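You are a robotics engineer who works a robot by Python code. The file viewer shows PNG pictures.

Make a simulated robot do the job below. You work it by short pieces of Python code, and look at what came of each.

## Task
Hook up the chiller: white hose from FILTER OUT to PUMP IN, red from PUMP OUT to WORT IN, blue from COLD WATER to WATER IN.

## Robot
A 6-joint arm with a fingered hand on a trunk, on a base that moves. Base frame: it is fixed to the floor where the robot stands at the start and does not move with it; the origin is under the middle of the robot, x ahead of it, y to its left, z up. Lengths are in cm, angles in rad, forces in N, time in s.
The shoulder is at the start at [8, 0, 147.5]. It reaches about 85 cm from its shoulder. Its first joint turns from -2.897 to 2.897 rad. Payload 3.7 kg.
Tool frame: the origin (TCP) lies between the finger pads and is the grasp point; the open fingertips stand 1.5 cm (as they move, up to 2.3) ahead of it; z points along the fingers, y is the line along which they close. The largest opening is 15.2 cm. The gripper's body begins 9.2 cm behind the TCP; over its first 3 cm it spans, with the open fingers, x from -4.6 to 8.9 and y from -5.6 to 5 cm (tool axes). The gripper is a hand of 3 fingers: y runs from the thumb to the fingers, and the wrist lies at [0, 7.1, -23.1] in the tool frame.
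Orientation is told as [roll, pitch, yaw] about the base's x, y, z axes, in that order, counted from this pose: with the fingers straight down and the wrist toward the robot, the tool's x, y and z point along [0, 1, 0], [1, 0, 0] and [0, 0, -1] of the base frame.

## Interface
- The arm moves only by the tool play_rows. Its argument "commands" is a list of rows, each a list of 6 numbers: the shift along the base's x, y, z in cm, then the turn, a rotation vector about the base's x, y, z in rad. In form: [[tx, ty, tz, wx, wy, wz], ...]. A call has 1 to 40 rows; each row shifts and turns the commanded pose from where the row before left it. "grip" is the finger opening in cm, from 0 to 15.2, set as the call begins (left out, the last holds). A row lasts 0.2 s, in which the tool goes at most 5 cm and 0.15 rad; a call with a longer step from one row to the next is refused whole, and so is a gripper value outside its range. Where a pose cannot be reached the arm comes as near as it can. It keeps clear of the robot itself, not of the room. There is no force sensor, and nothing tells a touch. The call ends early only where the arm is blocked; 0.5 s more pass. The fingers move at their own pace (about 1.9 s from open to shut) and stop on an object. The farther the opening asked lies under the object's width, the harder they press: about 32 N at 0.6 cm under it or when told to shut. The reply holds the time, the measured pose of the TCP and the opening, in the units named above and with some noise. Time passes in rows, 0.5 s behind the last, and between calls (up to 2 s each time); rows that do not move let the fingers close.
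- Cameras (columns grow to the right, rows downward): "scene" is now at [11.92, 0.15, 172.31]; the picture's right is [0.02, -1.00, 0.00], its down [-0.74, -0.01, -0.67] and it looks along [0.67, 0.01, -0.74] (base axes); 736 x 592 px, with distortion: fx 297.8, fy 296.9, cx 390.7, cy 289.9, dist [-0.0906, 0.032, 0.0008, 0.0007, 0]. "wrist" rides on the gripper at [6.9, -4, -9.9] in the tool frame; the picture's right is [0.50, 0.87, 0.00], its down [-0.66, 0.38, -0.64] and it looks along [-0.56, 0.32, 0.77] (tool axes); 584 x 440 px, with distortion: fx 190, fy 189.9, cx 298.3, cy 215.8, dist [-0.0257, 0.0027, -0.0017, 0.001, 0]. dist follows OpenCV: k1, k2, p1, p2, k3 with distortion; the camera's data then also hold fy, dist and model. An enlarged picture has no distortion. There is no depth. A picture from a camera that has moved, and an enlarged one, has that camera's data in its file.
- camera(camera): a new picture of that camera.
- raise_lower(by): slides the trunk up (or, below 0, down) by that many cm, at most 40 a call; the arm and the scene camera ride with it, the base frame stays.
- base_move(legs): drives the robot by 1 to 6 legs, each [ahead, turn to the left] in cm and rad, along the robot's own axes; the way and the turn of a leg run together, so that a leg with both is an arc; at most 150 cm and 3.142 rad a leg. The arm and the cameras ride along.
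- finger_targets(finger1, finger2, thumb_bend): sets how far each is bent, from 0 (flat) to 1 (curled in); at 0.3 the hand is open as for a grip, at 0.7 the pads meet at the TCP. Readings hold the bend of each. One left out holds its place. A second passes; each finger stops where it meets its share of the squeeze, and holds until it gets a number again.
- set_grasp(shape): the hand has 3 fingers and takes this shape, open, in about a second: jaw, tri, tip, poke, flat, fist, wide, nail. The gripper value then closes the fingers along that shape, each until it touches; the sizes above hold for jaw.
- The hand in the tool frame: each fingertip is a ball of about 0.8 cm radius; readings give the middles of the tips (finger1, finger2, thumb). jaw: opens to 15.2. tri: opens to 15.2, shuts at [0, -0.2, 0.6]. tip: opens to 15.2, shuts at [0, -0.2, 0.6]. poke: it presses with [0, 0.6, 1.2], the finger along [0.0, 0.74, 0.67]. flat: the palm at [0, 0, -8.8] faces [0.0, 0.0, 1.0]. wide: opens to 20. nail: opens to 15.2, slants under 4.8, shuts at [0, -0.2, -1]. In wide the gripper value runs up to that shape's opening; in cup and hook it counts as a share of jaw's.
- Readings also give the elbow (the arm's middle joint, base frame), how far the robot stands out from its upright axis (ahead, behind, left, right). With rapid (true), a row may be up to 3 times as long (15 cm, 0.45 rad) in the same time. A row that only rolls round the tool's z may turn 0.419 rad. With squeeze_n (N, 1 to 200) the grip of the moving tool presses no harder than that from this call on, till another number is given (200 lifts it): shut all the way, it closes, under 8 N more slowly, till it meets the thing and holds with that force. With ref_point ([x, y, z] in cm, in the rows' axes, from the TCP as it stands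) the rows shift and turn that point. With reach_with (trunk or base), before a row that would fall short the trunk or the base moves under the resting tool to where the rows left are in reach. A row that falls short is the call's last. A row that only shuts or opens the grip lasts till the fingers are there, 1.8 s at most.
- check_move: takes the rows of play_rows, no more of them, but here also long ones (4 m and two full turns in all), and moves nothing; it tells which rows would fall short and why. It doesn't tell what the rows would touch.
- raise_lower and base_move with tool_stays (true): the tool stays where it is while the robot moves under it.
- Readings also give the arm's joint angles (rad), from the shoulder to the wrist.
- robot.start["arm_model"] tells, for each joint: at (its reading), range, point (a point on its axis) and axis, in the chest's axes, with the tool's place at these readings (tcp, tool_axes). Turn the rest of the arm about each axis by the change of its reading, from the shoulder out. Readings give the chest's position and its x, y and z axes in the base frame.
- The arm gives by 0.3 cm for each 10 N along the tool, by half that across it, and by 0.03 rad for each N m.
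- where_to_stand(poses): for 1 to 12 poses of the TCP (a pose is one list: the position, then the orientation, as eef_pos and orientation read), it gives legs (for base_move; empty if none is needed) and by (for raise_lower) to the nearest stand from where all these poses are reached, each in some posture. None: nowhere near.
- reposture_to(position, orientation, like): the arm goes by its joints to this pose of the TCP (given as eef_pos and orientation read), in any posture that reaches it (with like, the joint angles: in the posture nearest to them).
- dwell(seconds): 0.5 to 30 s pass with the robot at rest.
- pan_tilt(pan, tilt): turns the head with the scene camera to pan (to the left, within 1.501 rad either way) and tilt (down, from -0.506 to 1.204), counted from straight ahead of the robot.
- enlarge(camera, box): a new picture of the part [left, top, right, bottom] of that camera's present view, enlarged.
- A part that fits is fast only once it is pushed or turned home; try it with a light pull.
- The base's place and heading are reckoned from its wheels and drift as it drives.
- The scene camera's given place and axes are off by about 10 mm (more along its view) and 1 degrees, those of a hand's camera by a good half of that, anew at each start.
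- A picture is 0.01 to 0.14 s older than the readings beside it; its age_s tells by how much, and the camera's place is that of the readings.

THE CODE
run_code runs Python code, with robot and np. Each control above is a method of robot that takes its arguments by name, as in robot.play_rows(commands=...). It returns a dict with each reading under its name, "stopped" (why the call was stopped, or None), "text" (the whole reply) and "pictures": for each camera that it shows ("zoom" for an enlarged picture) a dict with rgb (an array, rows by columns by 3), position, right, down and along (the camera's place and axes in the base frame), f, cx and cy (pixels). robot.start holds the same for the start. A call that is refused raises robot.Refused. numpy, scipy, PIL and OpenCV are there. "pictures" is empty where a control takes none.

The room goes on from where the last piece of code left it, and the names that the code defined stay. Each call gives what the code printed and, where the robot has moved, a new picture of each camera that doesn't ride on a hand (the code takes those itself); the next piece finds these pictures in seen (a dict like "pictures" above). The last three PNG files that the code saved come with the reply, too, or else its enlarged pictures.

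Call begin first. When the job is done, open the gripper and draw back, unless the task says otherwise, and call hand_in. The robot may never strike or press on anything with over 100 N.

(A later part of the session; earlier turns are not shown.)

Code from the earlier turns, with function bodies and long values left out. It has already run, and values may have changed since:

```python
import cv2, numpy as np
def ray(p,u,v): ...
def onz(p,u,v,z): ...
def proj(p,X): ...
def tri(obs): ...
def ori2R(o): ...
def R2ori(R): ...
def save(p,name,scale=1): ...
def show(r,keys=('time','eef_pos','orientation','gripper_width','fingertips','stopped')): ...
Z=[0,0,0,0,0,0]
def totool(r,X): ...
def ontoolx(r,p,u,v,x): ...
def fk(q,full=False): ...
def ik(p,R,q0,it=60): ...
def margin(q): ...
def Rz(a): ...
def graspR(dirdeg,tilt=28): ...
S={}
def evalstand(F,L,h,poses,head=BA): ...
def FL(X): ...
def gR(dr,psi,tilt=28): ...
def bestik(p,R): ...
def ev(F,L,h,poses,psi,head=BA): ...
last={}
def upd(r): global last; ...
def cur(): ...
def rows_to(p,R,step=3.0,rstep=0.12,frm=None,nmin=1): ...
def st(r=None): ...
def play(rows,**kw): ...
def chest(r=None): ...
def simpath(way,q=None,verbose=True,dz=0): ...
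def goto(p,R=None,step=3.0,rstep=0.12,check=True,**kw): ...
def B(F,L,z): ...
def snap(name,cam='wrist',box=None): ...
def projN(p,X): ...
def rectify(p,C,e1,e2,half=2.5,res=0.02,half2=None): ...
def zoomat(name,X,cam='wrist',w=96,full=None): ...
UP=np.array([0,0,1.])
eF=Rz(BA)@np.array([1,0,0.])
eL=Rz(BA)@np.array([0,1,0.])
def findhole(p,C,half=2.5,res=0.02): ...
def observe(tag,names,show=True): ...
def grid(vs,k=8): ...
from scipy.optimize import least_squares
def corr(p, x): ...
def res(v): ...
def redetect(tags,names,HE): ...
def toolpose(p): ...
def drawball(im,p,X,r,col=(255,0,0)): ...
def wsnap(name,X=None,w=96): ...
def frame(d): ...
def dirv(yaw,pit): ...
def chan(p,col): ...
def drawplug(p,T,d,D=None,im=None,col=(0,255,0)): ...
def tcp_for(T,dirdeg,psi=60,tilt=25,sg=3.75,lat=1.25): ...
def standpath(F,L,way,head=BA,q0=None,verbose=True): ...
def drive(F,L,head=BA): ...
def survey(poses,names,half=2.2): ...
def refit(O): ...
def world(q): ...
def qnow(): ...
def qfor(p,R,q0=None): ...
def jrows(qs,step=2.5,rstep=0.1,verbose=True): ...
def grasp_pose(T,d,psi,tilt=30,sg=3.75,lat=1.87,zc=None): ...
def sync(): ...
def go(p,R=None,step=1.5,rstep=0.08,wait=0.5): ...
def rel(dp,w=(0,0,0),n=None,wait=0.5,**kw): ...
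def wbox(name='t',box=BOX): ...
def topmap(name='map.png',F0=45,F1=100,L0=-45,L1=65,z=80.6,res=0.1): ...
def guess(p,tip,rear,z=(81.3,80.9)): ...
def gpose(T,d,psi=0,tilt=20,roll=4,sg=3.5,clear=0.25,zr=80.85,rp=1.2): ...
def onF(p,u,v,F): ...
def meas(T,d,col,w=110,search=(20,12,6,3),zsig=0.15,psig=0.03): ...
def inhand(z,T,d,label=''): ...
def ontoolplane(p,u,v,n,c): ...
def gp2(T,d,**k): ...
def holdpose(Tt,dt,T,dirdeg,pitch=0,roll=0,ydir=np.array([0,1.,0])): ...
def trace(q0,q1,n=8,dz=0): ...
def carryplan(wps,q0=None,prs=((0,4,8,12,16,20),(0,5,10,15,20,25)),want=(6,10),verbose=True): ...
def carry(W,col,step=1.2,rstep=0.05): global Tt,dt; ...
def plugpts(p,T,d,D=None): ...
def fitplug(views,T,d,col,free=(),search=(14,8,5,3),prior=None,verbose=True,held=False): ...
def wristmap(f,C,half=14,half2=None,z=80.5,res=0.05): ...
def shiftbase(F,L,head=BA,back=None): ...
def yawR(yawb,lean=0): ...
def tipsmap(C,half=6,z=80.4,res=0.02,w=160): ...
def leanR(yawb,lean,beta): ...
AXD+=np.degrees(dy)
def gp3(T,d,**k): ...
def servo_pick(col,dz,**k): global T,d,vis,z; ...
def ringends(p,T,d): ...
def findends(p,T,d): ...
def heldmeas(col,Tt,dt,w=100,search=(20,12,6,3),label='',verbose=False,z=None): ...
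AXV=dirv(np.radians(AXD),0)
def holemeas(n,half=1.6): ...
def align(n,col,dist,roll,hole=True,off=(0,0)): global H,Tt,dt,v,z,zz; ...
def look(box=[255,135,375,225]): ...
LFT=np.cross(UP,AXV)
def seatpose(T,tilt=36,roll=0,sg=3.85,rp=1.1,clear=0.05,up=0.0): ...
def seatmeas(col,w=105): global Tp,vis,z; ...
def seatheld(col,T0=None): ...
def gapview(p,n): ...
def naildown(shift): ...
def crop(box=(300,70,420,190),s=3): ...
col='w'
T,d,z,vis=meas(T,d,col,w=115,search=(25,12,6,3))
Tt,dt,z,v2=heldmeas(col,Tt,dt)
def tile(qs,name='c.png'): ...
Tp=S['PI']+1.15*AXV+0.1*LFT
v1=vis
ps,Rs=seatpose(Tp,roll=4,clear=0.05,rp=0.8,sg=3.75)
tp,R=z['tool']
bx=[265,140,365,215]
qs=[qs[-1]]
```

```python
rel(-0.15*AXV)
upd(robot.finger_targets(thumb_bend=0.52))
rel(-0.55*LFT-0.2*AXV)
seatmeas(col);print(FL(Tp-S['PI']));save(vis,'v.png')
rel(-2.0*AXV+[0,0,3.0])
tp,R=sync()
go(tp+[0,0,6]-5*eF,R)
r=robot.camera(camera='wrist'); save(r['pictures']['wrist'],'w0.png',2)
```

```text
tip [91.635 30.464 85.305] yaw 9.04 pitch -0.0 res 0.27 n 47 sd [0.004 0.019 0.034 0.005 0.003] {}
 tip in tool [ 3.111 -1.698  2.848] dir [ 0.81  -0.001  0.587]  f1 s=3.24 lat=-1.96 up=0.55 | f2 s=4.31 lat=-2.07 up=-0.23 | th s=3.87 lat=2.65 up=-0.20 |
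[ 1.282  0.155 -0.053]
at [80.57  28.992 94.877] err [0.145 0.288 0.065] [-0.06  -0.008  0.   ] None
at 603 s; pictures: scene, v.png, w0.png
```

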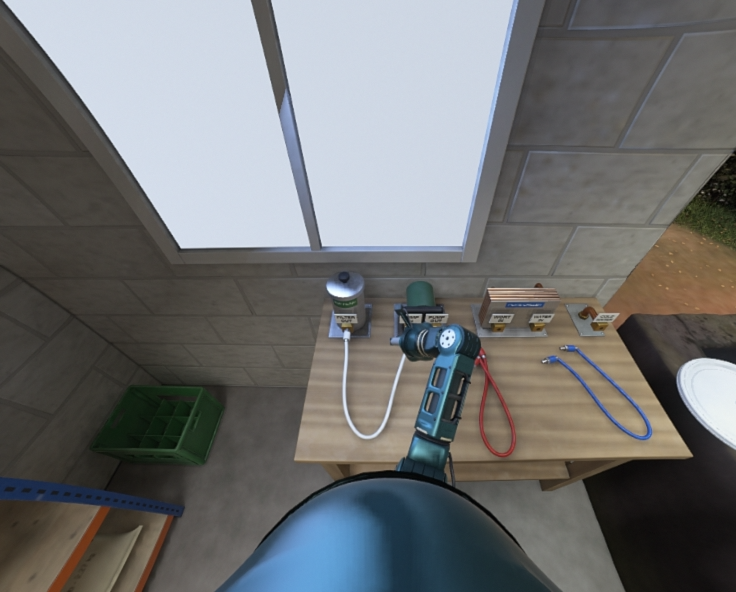

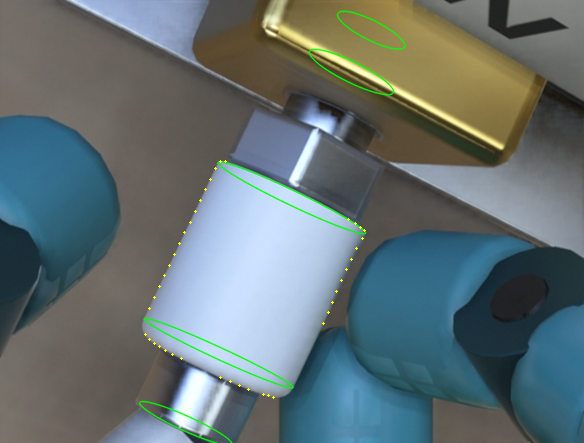

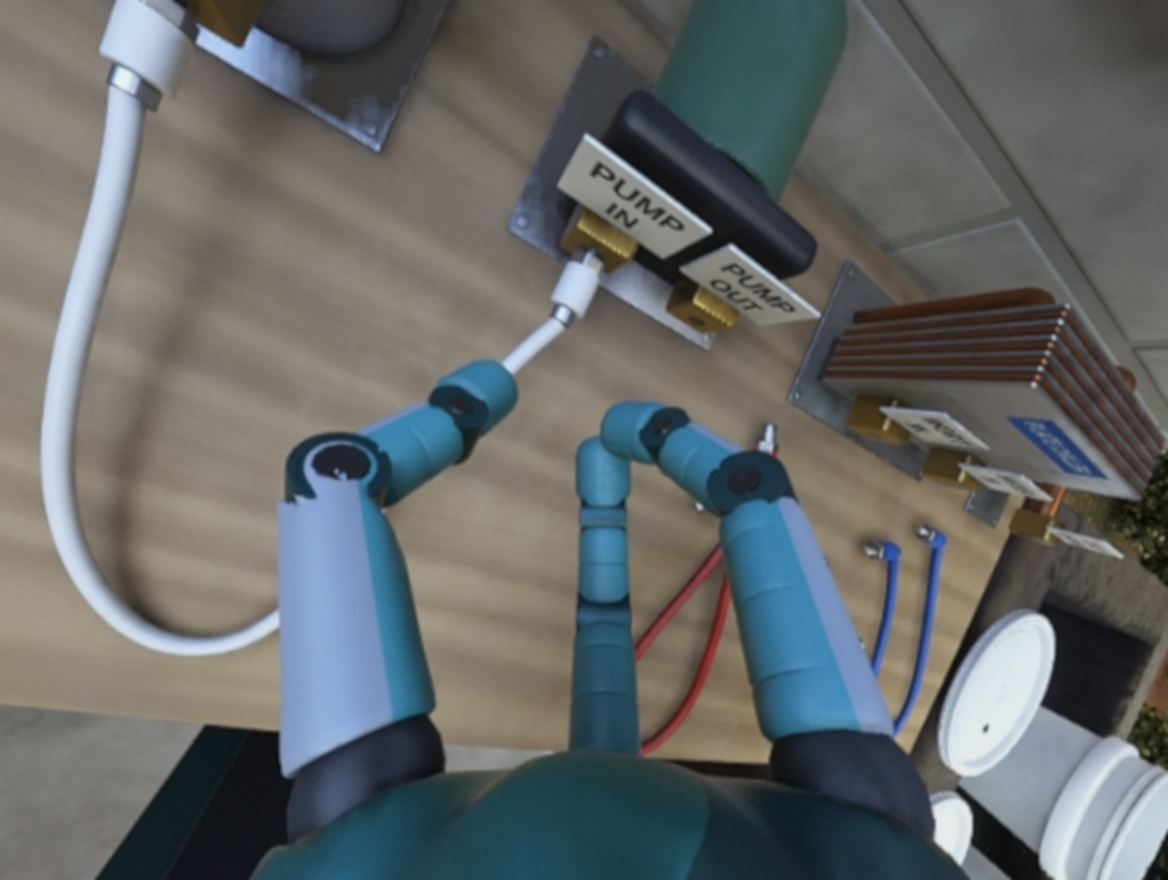

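```python
pt,Rt=B(68,34,99),gR(10.5,10,30)
simpath([(pt,Rt)])
go(pt,Rt,step=2.5)
print(last['stands out'])
```

```text
[60.7 45.8 99. ] [ 0.348  0.055  0.     2.275  0.89  -2.043  1.408] minmargin -0.04 sing 1.75 True
CHECK: would fall short: row 6 (row 6: joint 5 at its end (1 is at the shoulder); short by 1.1 cm and 0.017 rad; the last pose is in reach with the trunk moved by 5.0 cm; with reach_with the robot looks for a place from which the rows are in reach)
fingertips at the last pose, as now bent (base frame): [[61.6, 45.6, 99.0], [60.6, 45.2, 98.3], [59.5, 49.8, 98.2]]
Traceback (most recent call last):
  File "code142", line 3, in <module>
    go(pt,Rt,step=2.5)
    ~~^^^^^^^^^^^^^^^^
  File "code32", line 13, in go
    if w and str(w).startswith('row'): print('CHECK:',c['text']); raise RuntimeError('short')
                                                                  ^^^^^^^^^^^^^^^^^^^^^^^^^^^
RuntimeError: short
at 603 s; pictures: scene
```

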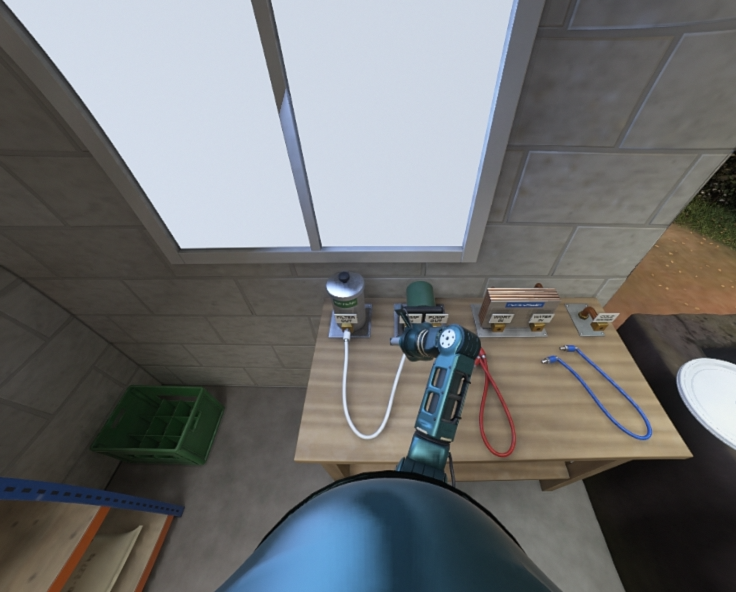

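```python
pt,Rt=B(69,34,96),gR(10.5,10,38)
simpath([(pt,Rt)])
go(pt,Rt,step=2.5)
print([ (k,v) for k,v in last.items() if 'stands' in k])
shiftbase(24.3,9)
topmap()
```

```text
[61.6 46.  96. ] [ 0.372 -0.067  0.     2.21   0.853 -1.828  1.156] minmargin 0.18 sing 1.71 True
at [68.8   33.932 96.224] err [-0.2   -0.068  0.224] [ 0.099  0.129 -0.082] None
[('stands out', [47.3, 26.8, 30.4, 30.4])]
legs 1.563821946216887 -26.59634120961879 -1.5725623747574833
t 614.0 pos [66.07, 18.74, 96.25] ori [0.653, -0.106, -1.276] q [0.375, -0.065, 0.0, 2.217, 0.857, -1.836, 1.162] stopped None
[21.82, 13.83, 0.165] [ 23.803   9.461 137.98 ]
at 614 s; pictures: scene, map.png
```

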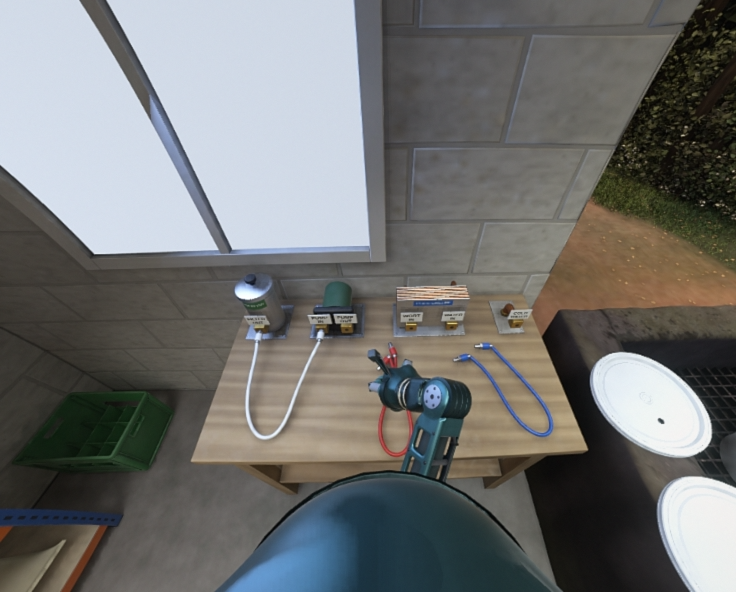

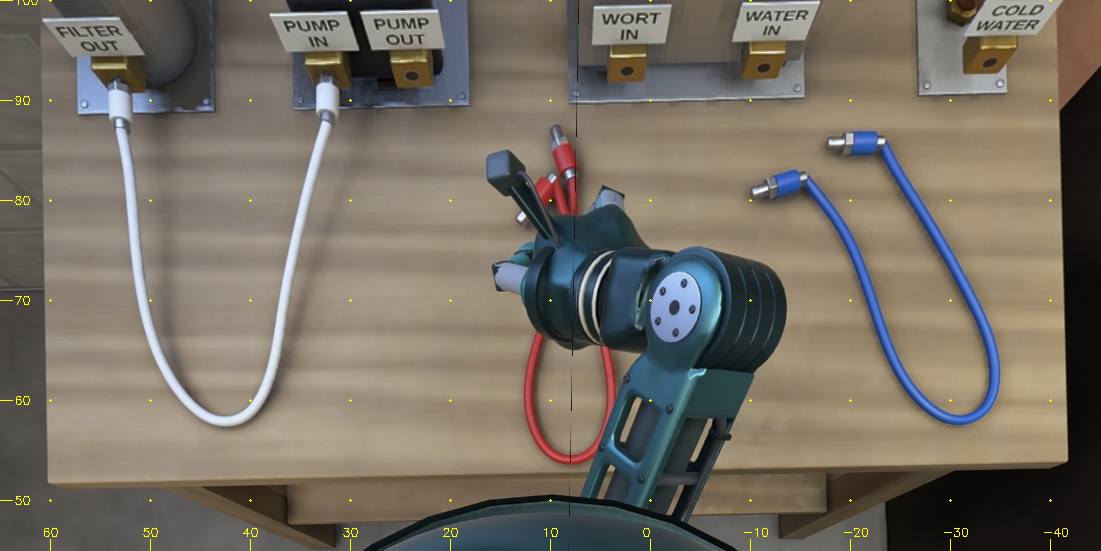

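```python
poses=[(B(78,L,92),gR(10.5,20,45)) for L in (16,5,-5)]
simpath(poses)
O=survey(poses,['PO','WO','WA','CW'],half=3.2)
tf,dy=refit({k:v for k,v in O.items() if k=='PO' or k=='WO'})
for n_ in S: print(n_,FL(S[n_]),FL(tf(S[n_])))
```

```text
[73.8 29.9 92. ] [-0.023  0.069  0.     1.857  0.653 -1.45   1.038] minmargin 0.26 sing 1.45 True
   [75.8 19.1 92. ] [ 0.312  0.122  0.     1.791  0.774 -1.647  0.791] minmargin 0.36 sing 1.5 True
   [77.6  9.3 92. ] [ 0.564  0.25   0.     1.614  0.823 -1.785  0.588] minmargin 0.22 sing 1.69 True
0 PO [-0.     0.049 -0.063] 0.725 0.005
0 WO [ 0.    -0.216 -0.09 ] 0.735 0.005
0 WA [ 0.    -0.474  0.176] 0.698 0.011
1 WO [-0.    -0.017 -0.223] 0.723 0.003
1 WA [ 0.    -0.309  0.049] 0.729 0.009
2 WO [-0.     0.124 -0.218] 0.718 0.003
2 WA [-0.    -0.213  0.063] 0.72 0.0
2 CW [-0.    -0.464  0.026] 0.734 0.006
shift [-0.2    0.113  0.11 ] -0.004953771637266423 [0.056 0.064 0.057 0.031]
FO [90.281 50.389 85.292] [90.271 50.503 85.402]
PI [90.352 30.309 85.358] [90.243 30.423 85.468]
PO [90.372 22.318 85.415] [90.222 22.431 85.525]
WO [90.478  1.764 85.436] [90.226  1.877 85.546]
WA [ 90.343 -10.869  85.397] [ 90.029 -10.755  85.507]
CW [ 90.5   -32.289  85.397] [ 90.08  -32.176  85.507]
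at 620 s; pictures: scene, h.png
```

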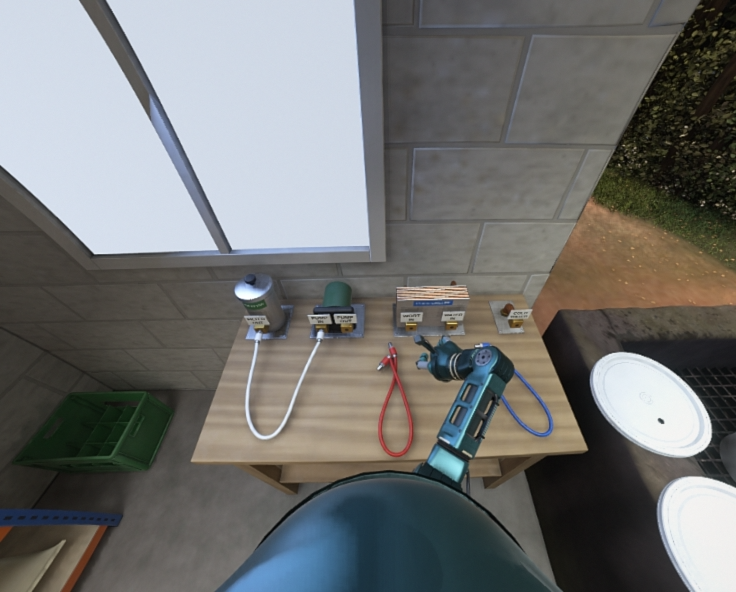

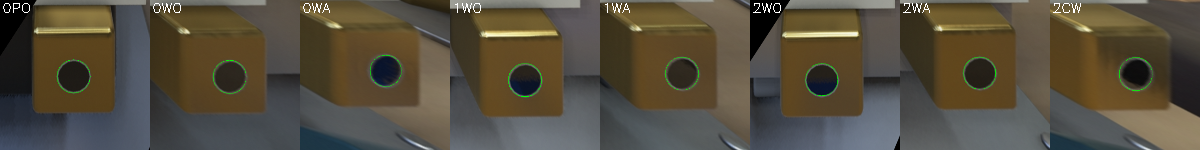

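```python
def tri_z(obs,z0=85.4,sz=0.08):
    def rs(X):
        out=[]
        for p,u,v in obs:
            o,d_=ray(p,u,v);w=X-o;out+=list((w-d_*(w@d_))/0.07)
        return np.r_[out,(X[2]-z0)/sz]
    p,u,v=obs[0];return least_squares(rs,onz(p,u,v,z0)).x
for n_ in ('FO','PI'): S[n_]=tf(S[n_])-[0,0,0.1]
for n_ in O:
    S[n_]=tri_z(O[n_]);print(n_,FL(S[n_]))
AXD=AXD+np.degrees(dy)*0.5;AXV=dirv(np.radians(AXD),0);LFT=np.cross(UP,AXV);print(AXD)
pt,Rt=B(74,5,90),yawR(-80,10)
simpath([(pt,Rt)])
go(pt,Rt,step=2.5)
f=wsnap('f');save(f,'w0.png',2)
save(wristmap(f,B(77,6,80.5),half=13,z=80.6,res=0.03),'m.png')
```

```text
PO [90.33  22.369 85.4  ]
WO [90.279  1.862 85.472]
WA [ 90.303 -11.129  85.51 ]
CW [ 90.519 -32.798  85.4  ]
10.57598529354992
   [71.8 18.4 90. ] [ 0.257  0.356  0.     1.565  0.739 -1.991  1.345] minmargin 0.02 sing 1.83 True
at [73.945  4.998 89.985] err [-0.055 -0.002 -0.015] [-0.093 -0.407  0.263] None
at 622 s; pictures: scene, w0.png, m.png
```

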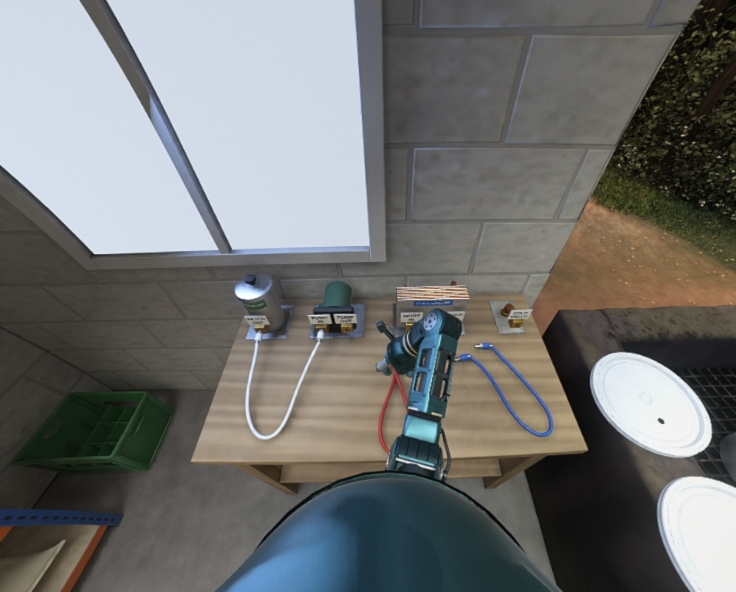

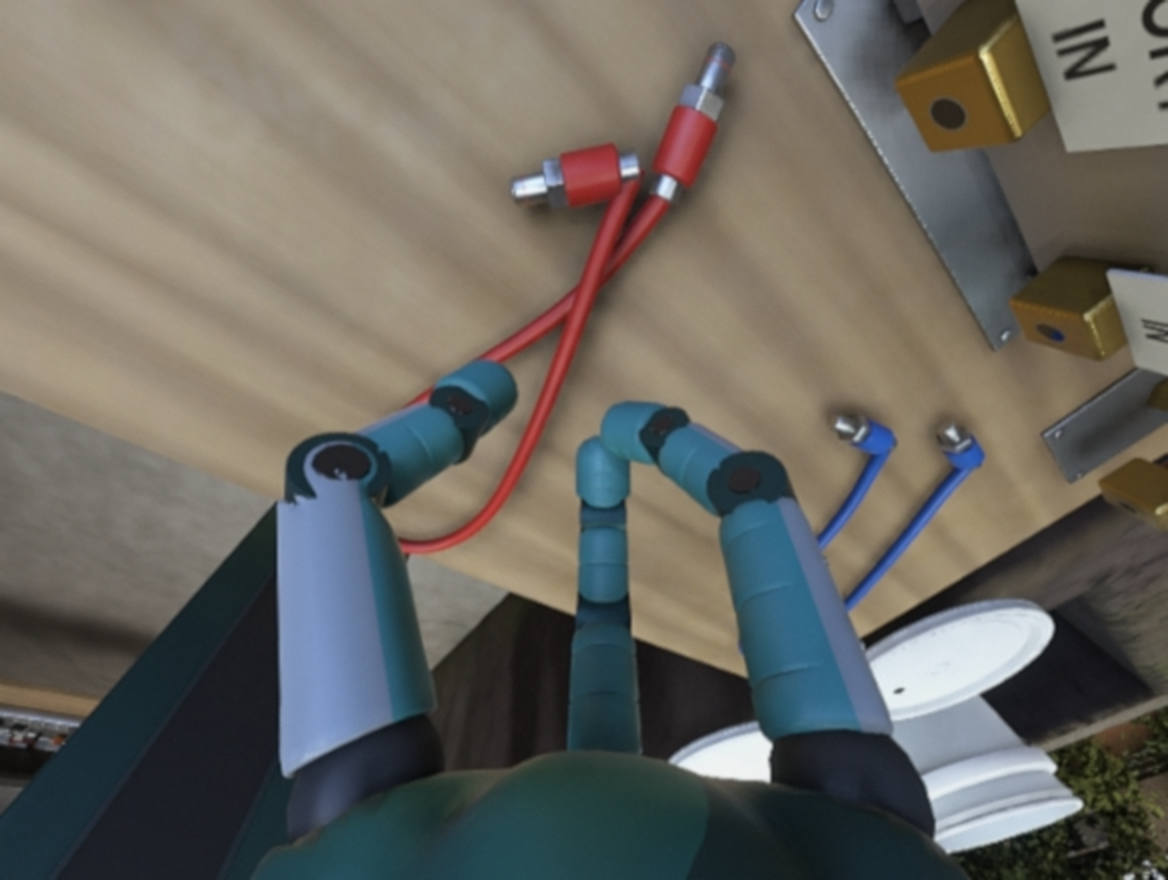

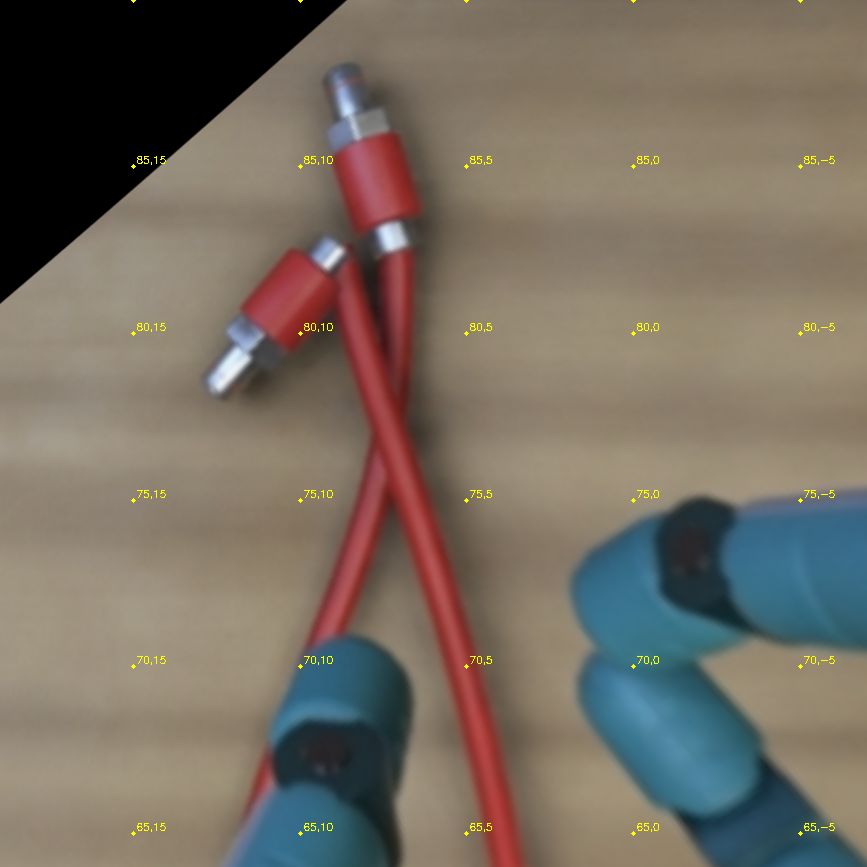

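```python
W=[(B(71.3,5,85),yawR(-75)),(B(71.3,5,79.8),yawR(-75)),(B(71.3,5,90),yawR(-75)),(B(72,-2,90),yawR(-100)),(B(72,-2,84),yawR(-100)),(B(67,-2,80.2),yawR(-100))]
for dz in (0,4,8):
    print(dz);simpath(W,dz=dz)
```

```text
0
   [69.2 17.9 85. ] [ 0.242  0.396  0.     1.316  0.662 -2.012  1.245] minmargin -0.0 sing 2.01 True
   [69.2 17.9 79.8] [ 0.242  0.414  0.     1.089  0.616 -1.843  1.112] minmargin 0.08 sing 1.84 True
   [69.2 17.9 90. ] [ 0.242  0.412  0.     1.481  0.727 -2.151  1.377] minmargin -0.14 sing 1.93 True
   [71.2 11.2 90. ] [ 0.417  0.419  0.     1.469  0.743 -1.98   1.582] minmargin -0.1 sing 1.98 True
   [71.2 11.2 84. ] [ 0.417  0.404  0.     1.265  0.694 -1.815  1.43 ] minmargin 0.11 sing 1.82 True
   [66.2 10.2 80.2] [ 0.472  0.264  0.     1.337  0.677 -1.798  1.343] minmargin 0.2 sing 1.8 True
4
   [69.2 17.9 85. ] [ 0.242  0.406  0.     1.148  0.625 -1.885  1.143] minmargin 0.03 sing 1.88 True
   [69.2 17.9 79.8] [ 0.242  0.465  0.     0.842  0.594 -1.683  0.999] minmargin 0.22 sing 1.68 True
   [69.2 17.9 90. ] [ 0.242  0.397  0.     1.352  0.674 -2.041  1.271] minmargin -0.03 sing 1.79 True
   [71.2 11.2 90. ] [ 0.417  0.404  0.     1.34   0.708 -1.873  1.481] minmargin 0.0 sing 1.87 True
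   [71.2 11.2 84. ] [ 0.417  0.421  0.     1.084  0.675 -1.688  1.325] minmargin 0.22 sing 1.69 True
   [66.2 10.2 80.2] [ 0.472  0.29   0.     1.145  0.66  -1.667  1.238] minmargin 0.32 sing 1.67 True
8
   [69.2 17.9 85. ] [ 0.242  0.445  0.     0.927  0.599 -1.736  1.035] minmargin 0.05 sing 1.74 True
   [69.2 17.9 79.8] [ 0.242  0.691  0.     0.209  0.607 -1.344  0.769] minmargin 0.17 sing 1.34 False
   [69.2 17.9 90. ] [ 0.242  1.225  0.    -0.724  0.708 -1.027  0.507] minmargin -0.76 sing 1.03 True
   [71.2 11.2 90. ] [ 0.417  1.221  0.    -0.71   0.872 -0.945  0.623] minmargin -0.76 sing 0.94 True
   [71.2 11.2 84. ] [ 0.417  0.994  0.    -0.368  0.815 -1.021  0.726] minmargin -0.65 sing 0.96 True
   [66.2 10.2 80.2] [ 0.472  0.915  0.    -0.419  0.845 -0.955  0.587] minmargin -0.45 sing 0.95 True
at 622 s; pictures: none, as the robot has not moved
```

```python
upd(robot.raise_lower(by=4,tool_stays=True))
upd(robot.set_grasp(shape='nail')); play([Z]*3,grip=2.9);print(last['fingertips'])
Rn=yawR(-75,3)
th=-Rn[:,1];th[2]=0;th/=np.linalg.norm(th)
C=B(71.3,5.35,80.6)
pt=C-0.7*th;pt[2]=84
simpath([(pt,Rn)])
go(pt,Rn)
im,f=tipsmap(C,6,z=80.6,w=200);save(im,'m.png')
```

```text
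[[1.93, 1.08, -0.96], [-1.94, 1.11, -1.02], [0.0, -2.37, -0.99]]
   [69.4 17.6 84. ] [ 0.259  0.377  0.     1.159  0.622 -1.84   1.087] minmargin 0.13 sing 1.84 True
at [71.658  4.572 84.073] err [ 0.178 -0.102  0.073] [ 0.189  0.27  -0.246] None
at 629 s; pictures: scene, m.png
```

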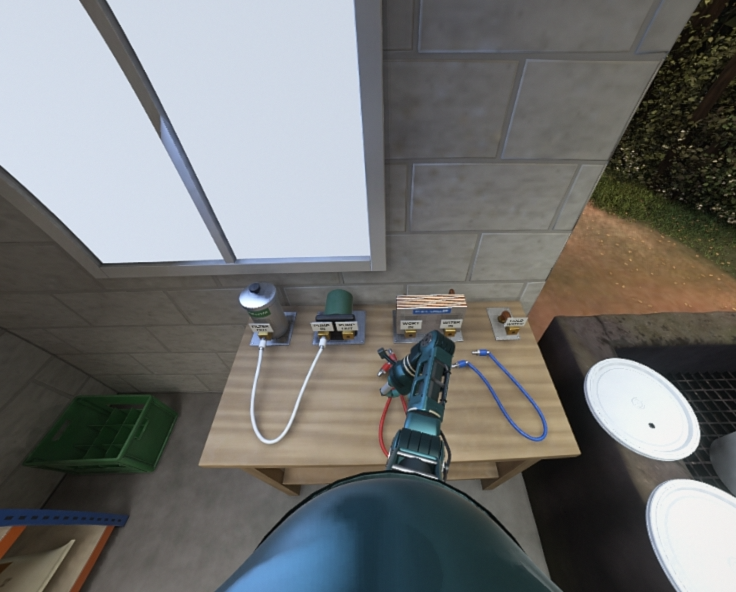

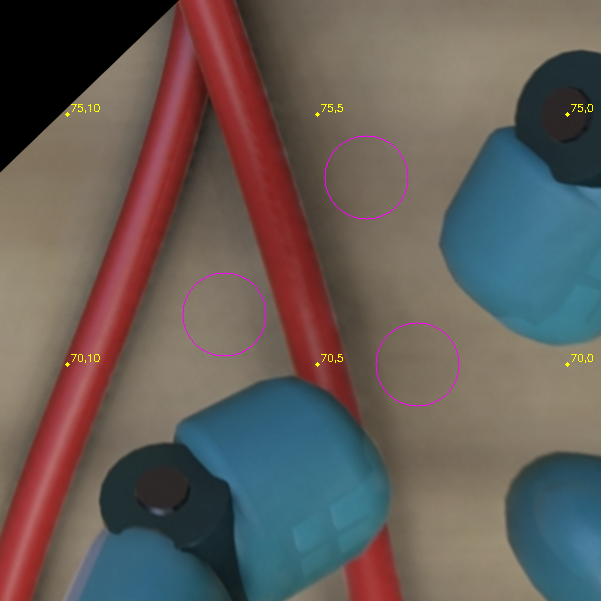

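```python
f1=wsnap('f1')
rel([0,0,2]);rel(-8*eL,n=5)
f2=wsnap('f2')
ims=[]
for zz_ in (80.4,81.5,82.6):
    a=wristmap(f1,B(74,6,zz_),half=5,half2=9,z=zz_,res=0.03);b=wristmap(f2,B(74,6,zz_),half=5,half2=9,z=zz_,res=0.03)
    ims.append((0.5*a+0.5*b).astype(np.uint8))
tile(ims,'m.png')
```

```text
at 633 s; pictures: scene, m.png
```

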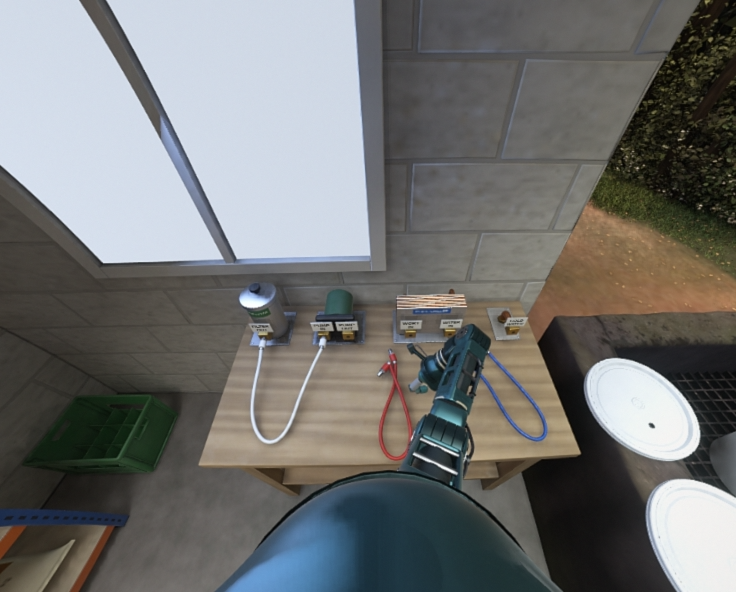

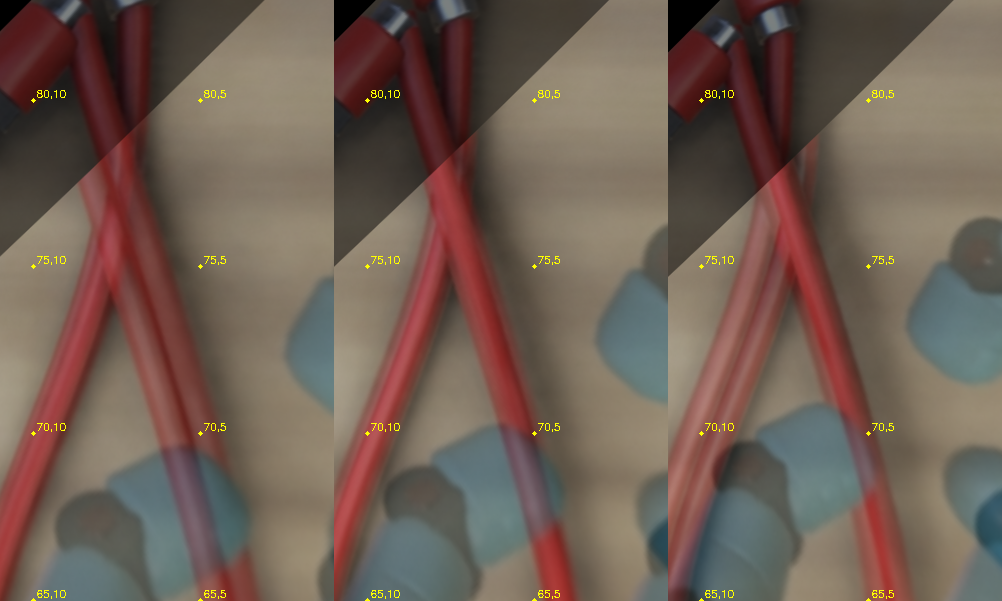

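```python
C=B(72.3,6.1,81.9)
pt=C-0.6*th;pt[2]=85
go(pt,Rn)
go(pt-[0,0,1.5],Rn)
im,f=tipsmap(C,5,z=81.9,w=200);save(im,'m.png')
```

```text
at [72.371  5.318 84.866] err [-0.084 -0.202 -0.134] [-0.045 -0.177  0.185] None
at [72.478  5.43  83.473] err [ 0.023 -0.091 -0.027] [-0.168 -0.011  0.095] None
at 636 s; pictures: scene, m.png
```

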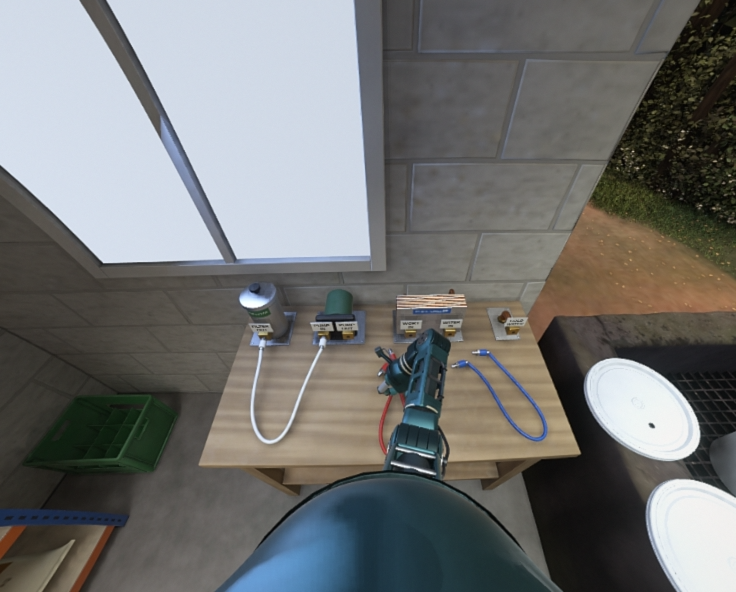

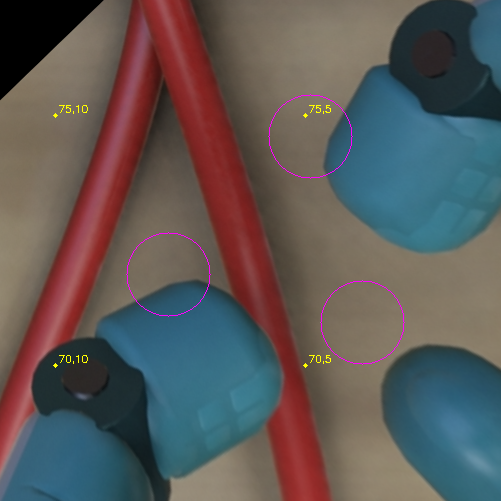

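```python
rel(-0.15*th+[0,0,-2.5])
print(FL(sync()[0]))
play([Z]*2,grip=0,squeeze_n=10);upd(robot.dwell(seconds=0.5));print(last['gripper_width'],last['fingertips'])
q0=wbox('t',[240,150,380,280])
rel([0,0,3],n=5)
r=robot.camera(camera='wrist'); save(r['pictures']['wrist'],'w0.png',2)
save(q0,'v.png');print(last['fingertips'])
```

```text
[72.398  5.305 81.122]
0.78 [[1.1, 0.67, -0.84], [-1.09, 0.59, -0.96], [0.0, -1.36, -0.82]]
[[1.1, 0.67, -0.84], [-1.09, 0.59, -0.96], [0.0, -1.36, -0.82]]
at 642 s; pictures: scene, w0.png, v.png
```

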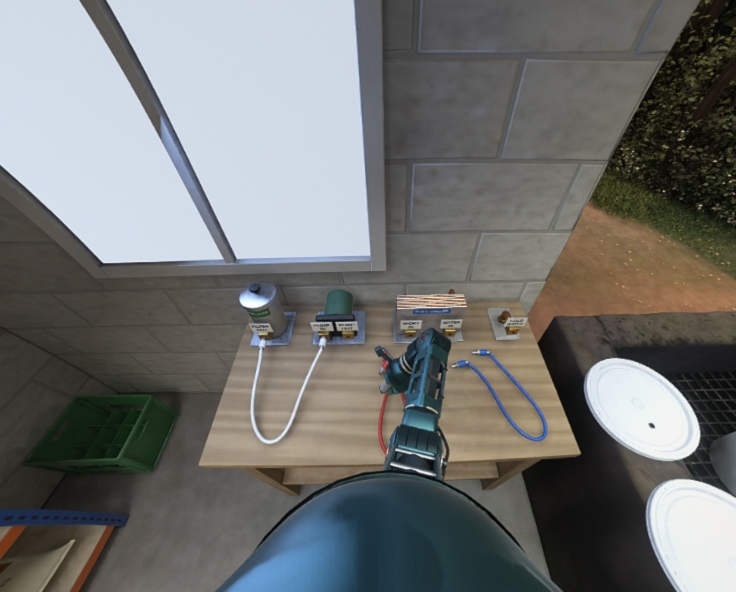

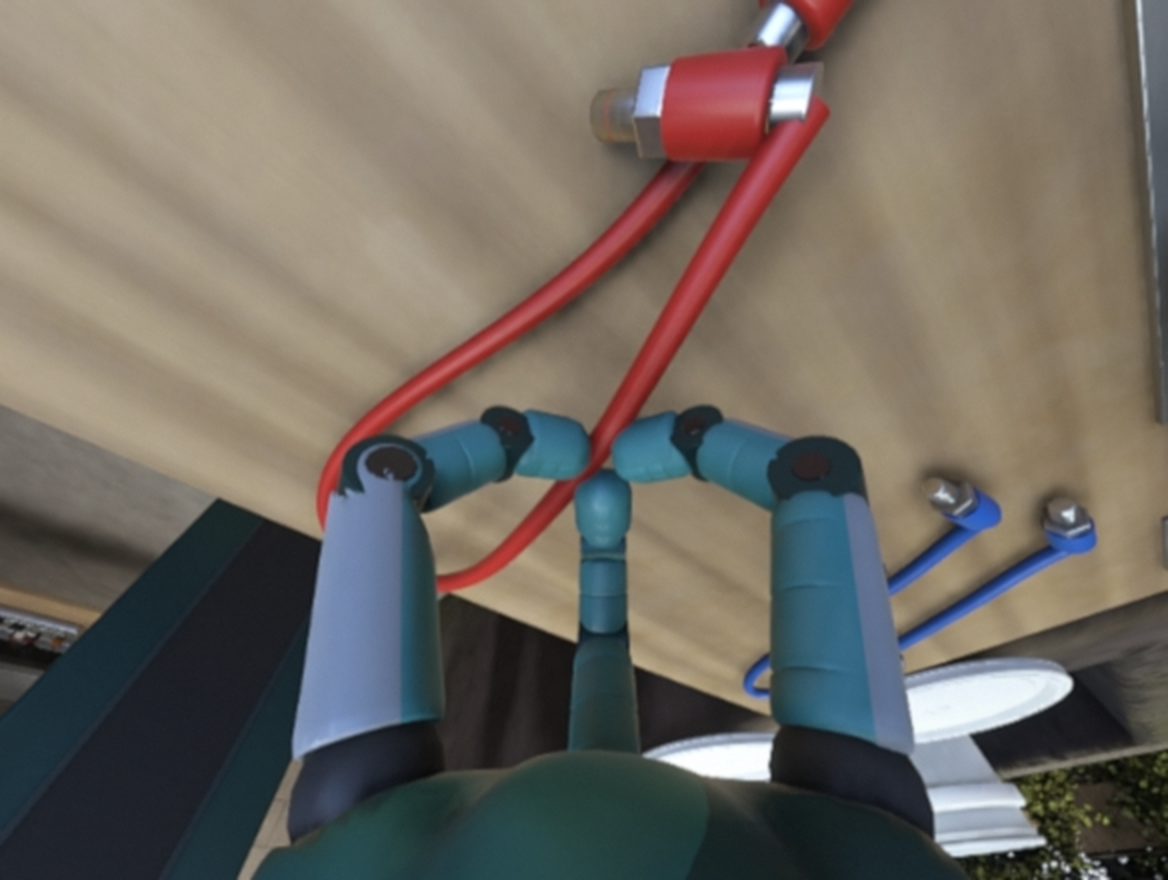

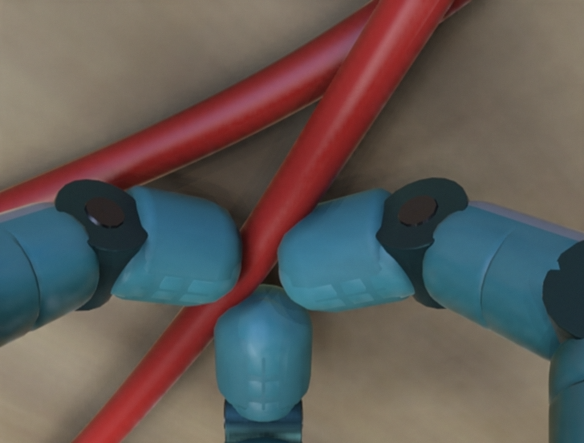

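```python
tp,R=sync()
W=[(tp+[0,0,5],yawR(-78,5)),(B(72,1,89.5),yawR(-92,5)),(B(73,-1.5,89.5),yawR(-102,5))]
simpath(W)
go(*W[0],step=0.8)
r=robot.camera(camera='wrist'); save(r['pictures']['wrist'],'w0.png',2)
```

```text
[70.2 18.5 88.9] [ 0.245  0.35   0.     1.388  0.682 -1.934  1.251] minmargin 0.07 sing 1.88 True
   [70.6 14.1 89.5] [ 0.367  0.335  0.     1.427  0.72  -1.878  1.372] minmargin 0.09 sing 1.88 True
   [72.1 11.8 89.5] [ 0.421  0.359  0.     1.387  0.734 -1.79   1.457] minmargin 0.17 sing 1.79 True
at [72.565  5.43  89.105] err [ 0.194 -0.01   0.17 ] [-0.122  0.268  0.01 ] None
at 644 s; pictures: scene, w0.png
```

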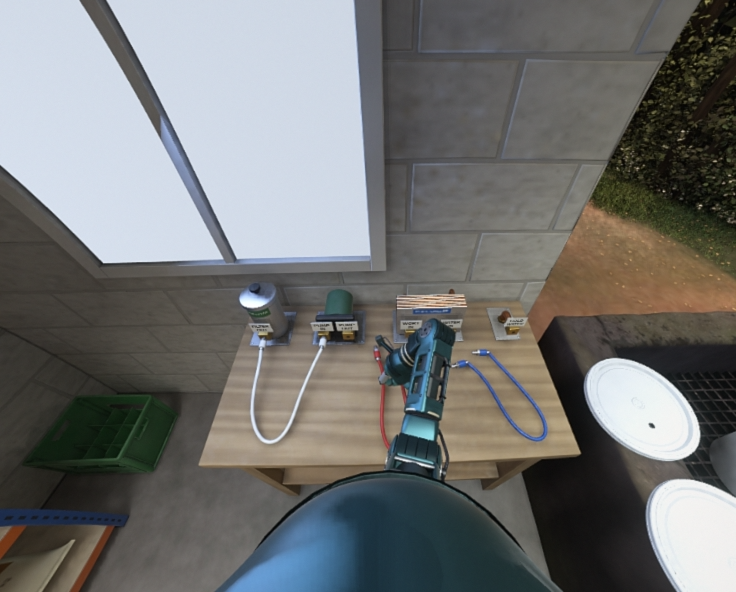

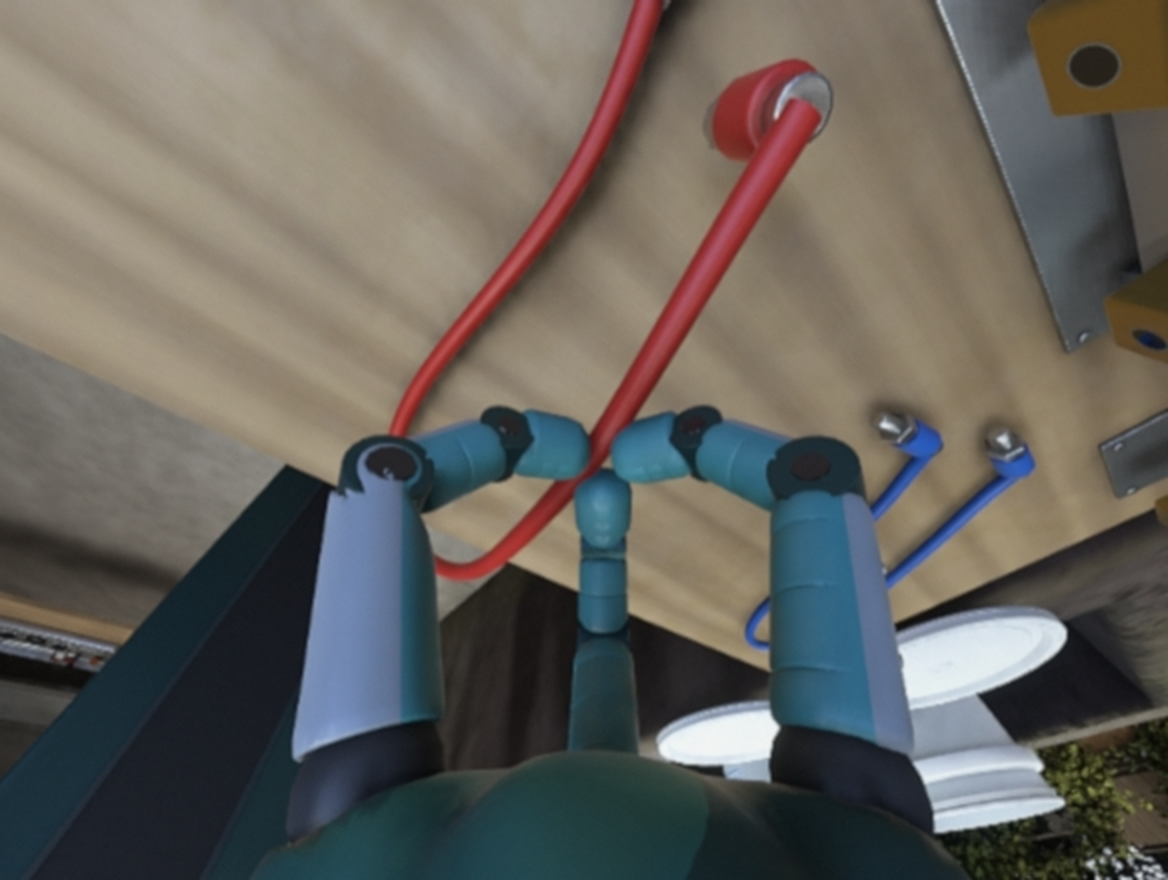

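```python
go(B(73,2,89.3),yawR(-88,4),step=0.7,rstep=0.04)
go(B(74,0,89.0),yawR(-95,3),step=0.7,rstep=0.04)
r=robot.camera(camera='wrist'); save(r['pictures']['wrist'],'w0.png',2)
topmap()
```

```text
at [73.02   2.038 89.079] err [ 0.02   0.038 -0.221] [ 0.039 -0.084 -0.183] None
at [73.944  0.069 89.128] err [-0.056  0.069  0.128] [-0.075  0.077  0.217] None
at 652 s; pictures: scene, w0.png, map.png
```

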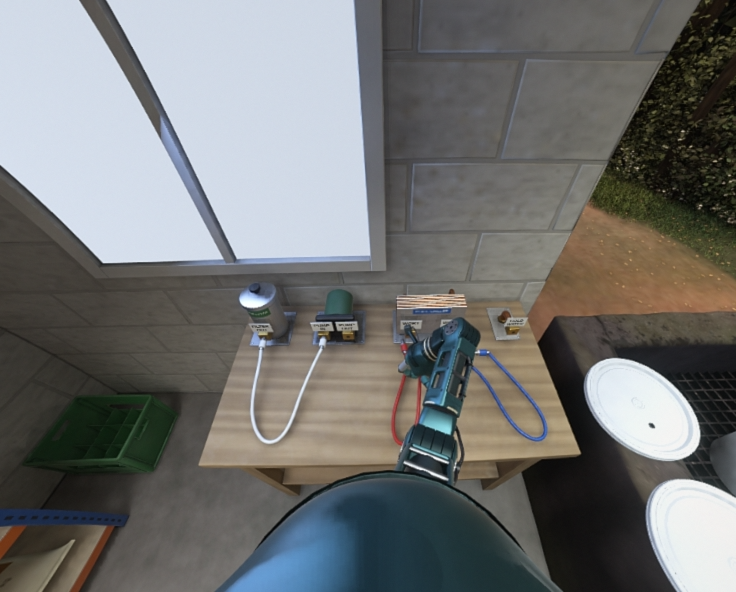

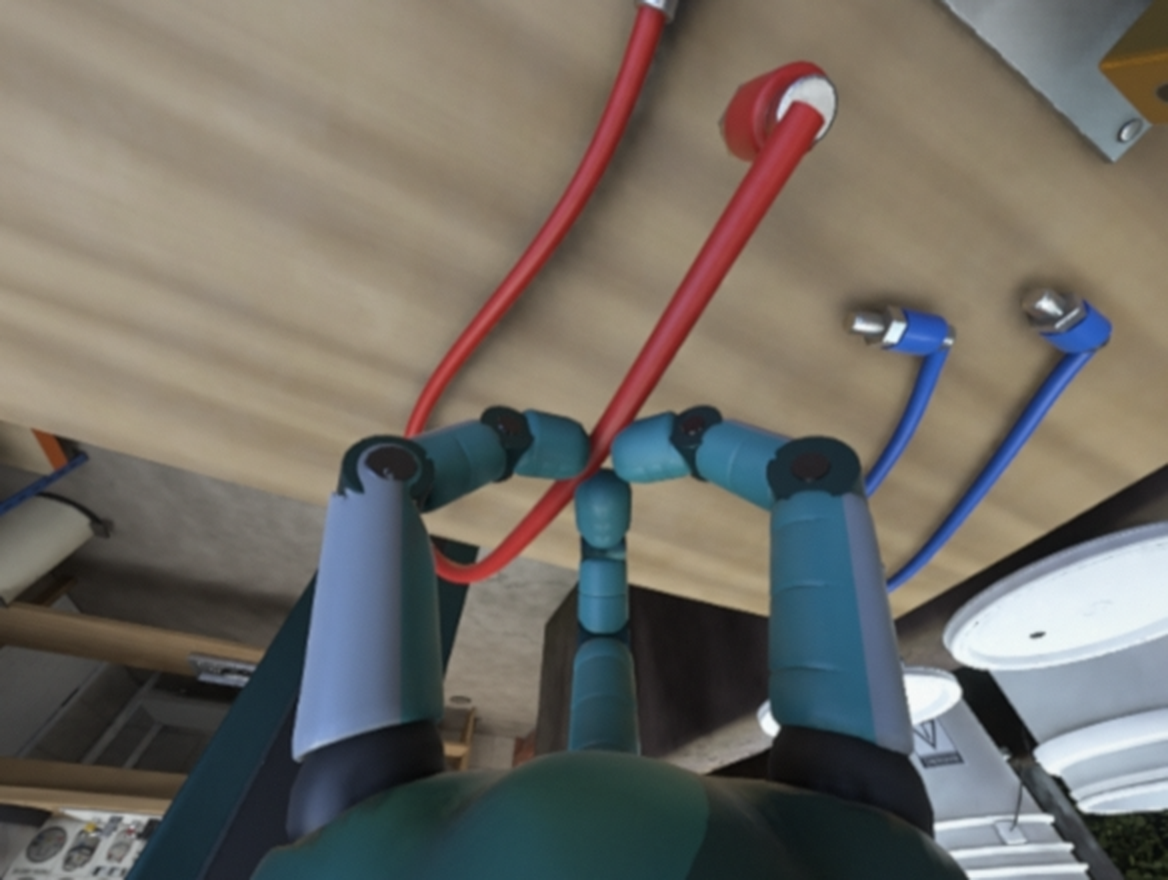

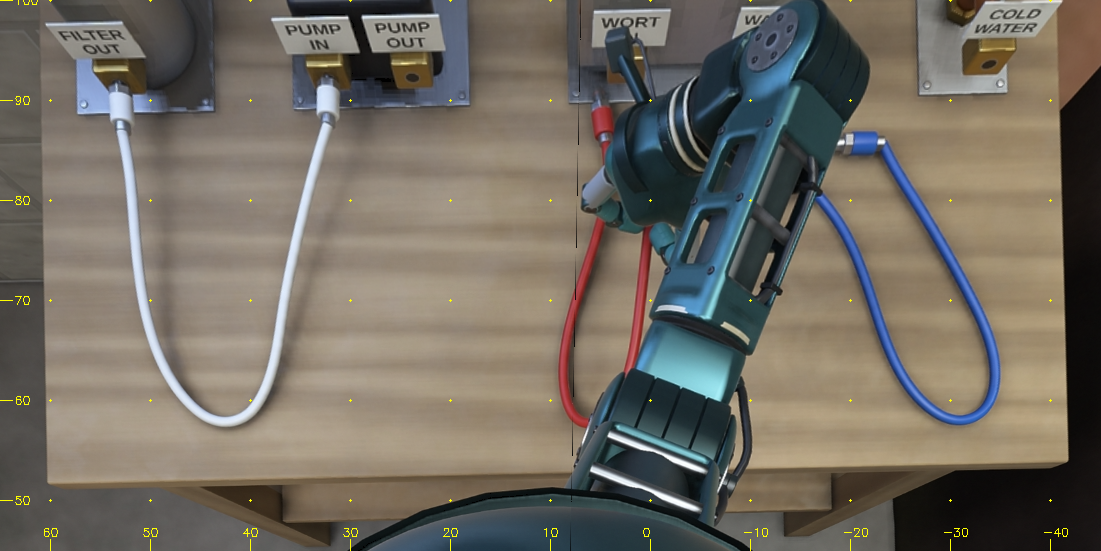

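```python
go(B(72.5,1,89.0),yawR(-95,3),step=0.5,rstep=0.04)
go(B(73,9,88.0),yawR(-93,3),step=0.7,rstep=0.04)
ims=[crop((330,0,460,130),3)]
for i in range(3):
    rel([0,0,-0.9]);ims.append(crop((330,0,460,130),3));print(FL(sync()[0]))
tile(ims)
topmap()
```

```text
at [72.479  0.873 88.914] err [-0.021 -0.127 -0.086] [-0.053  0.053 -0.161] None
at [72.882  8.751 87.884] err [-0.118 -0.249 -0.116] [ 0.362 -0.031 -0.244] None
[73.004  8.821 87.246]
[73.06   8.81  86.271]
[73.095  8.849 85.35 ]
at 662 s; pictures: scene, c.png, map.png
```

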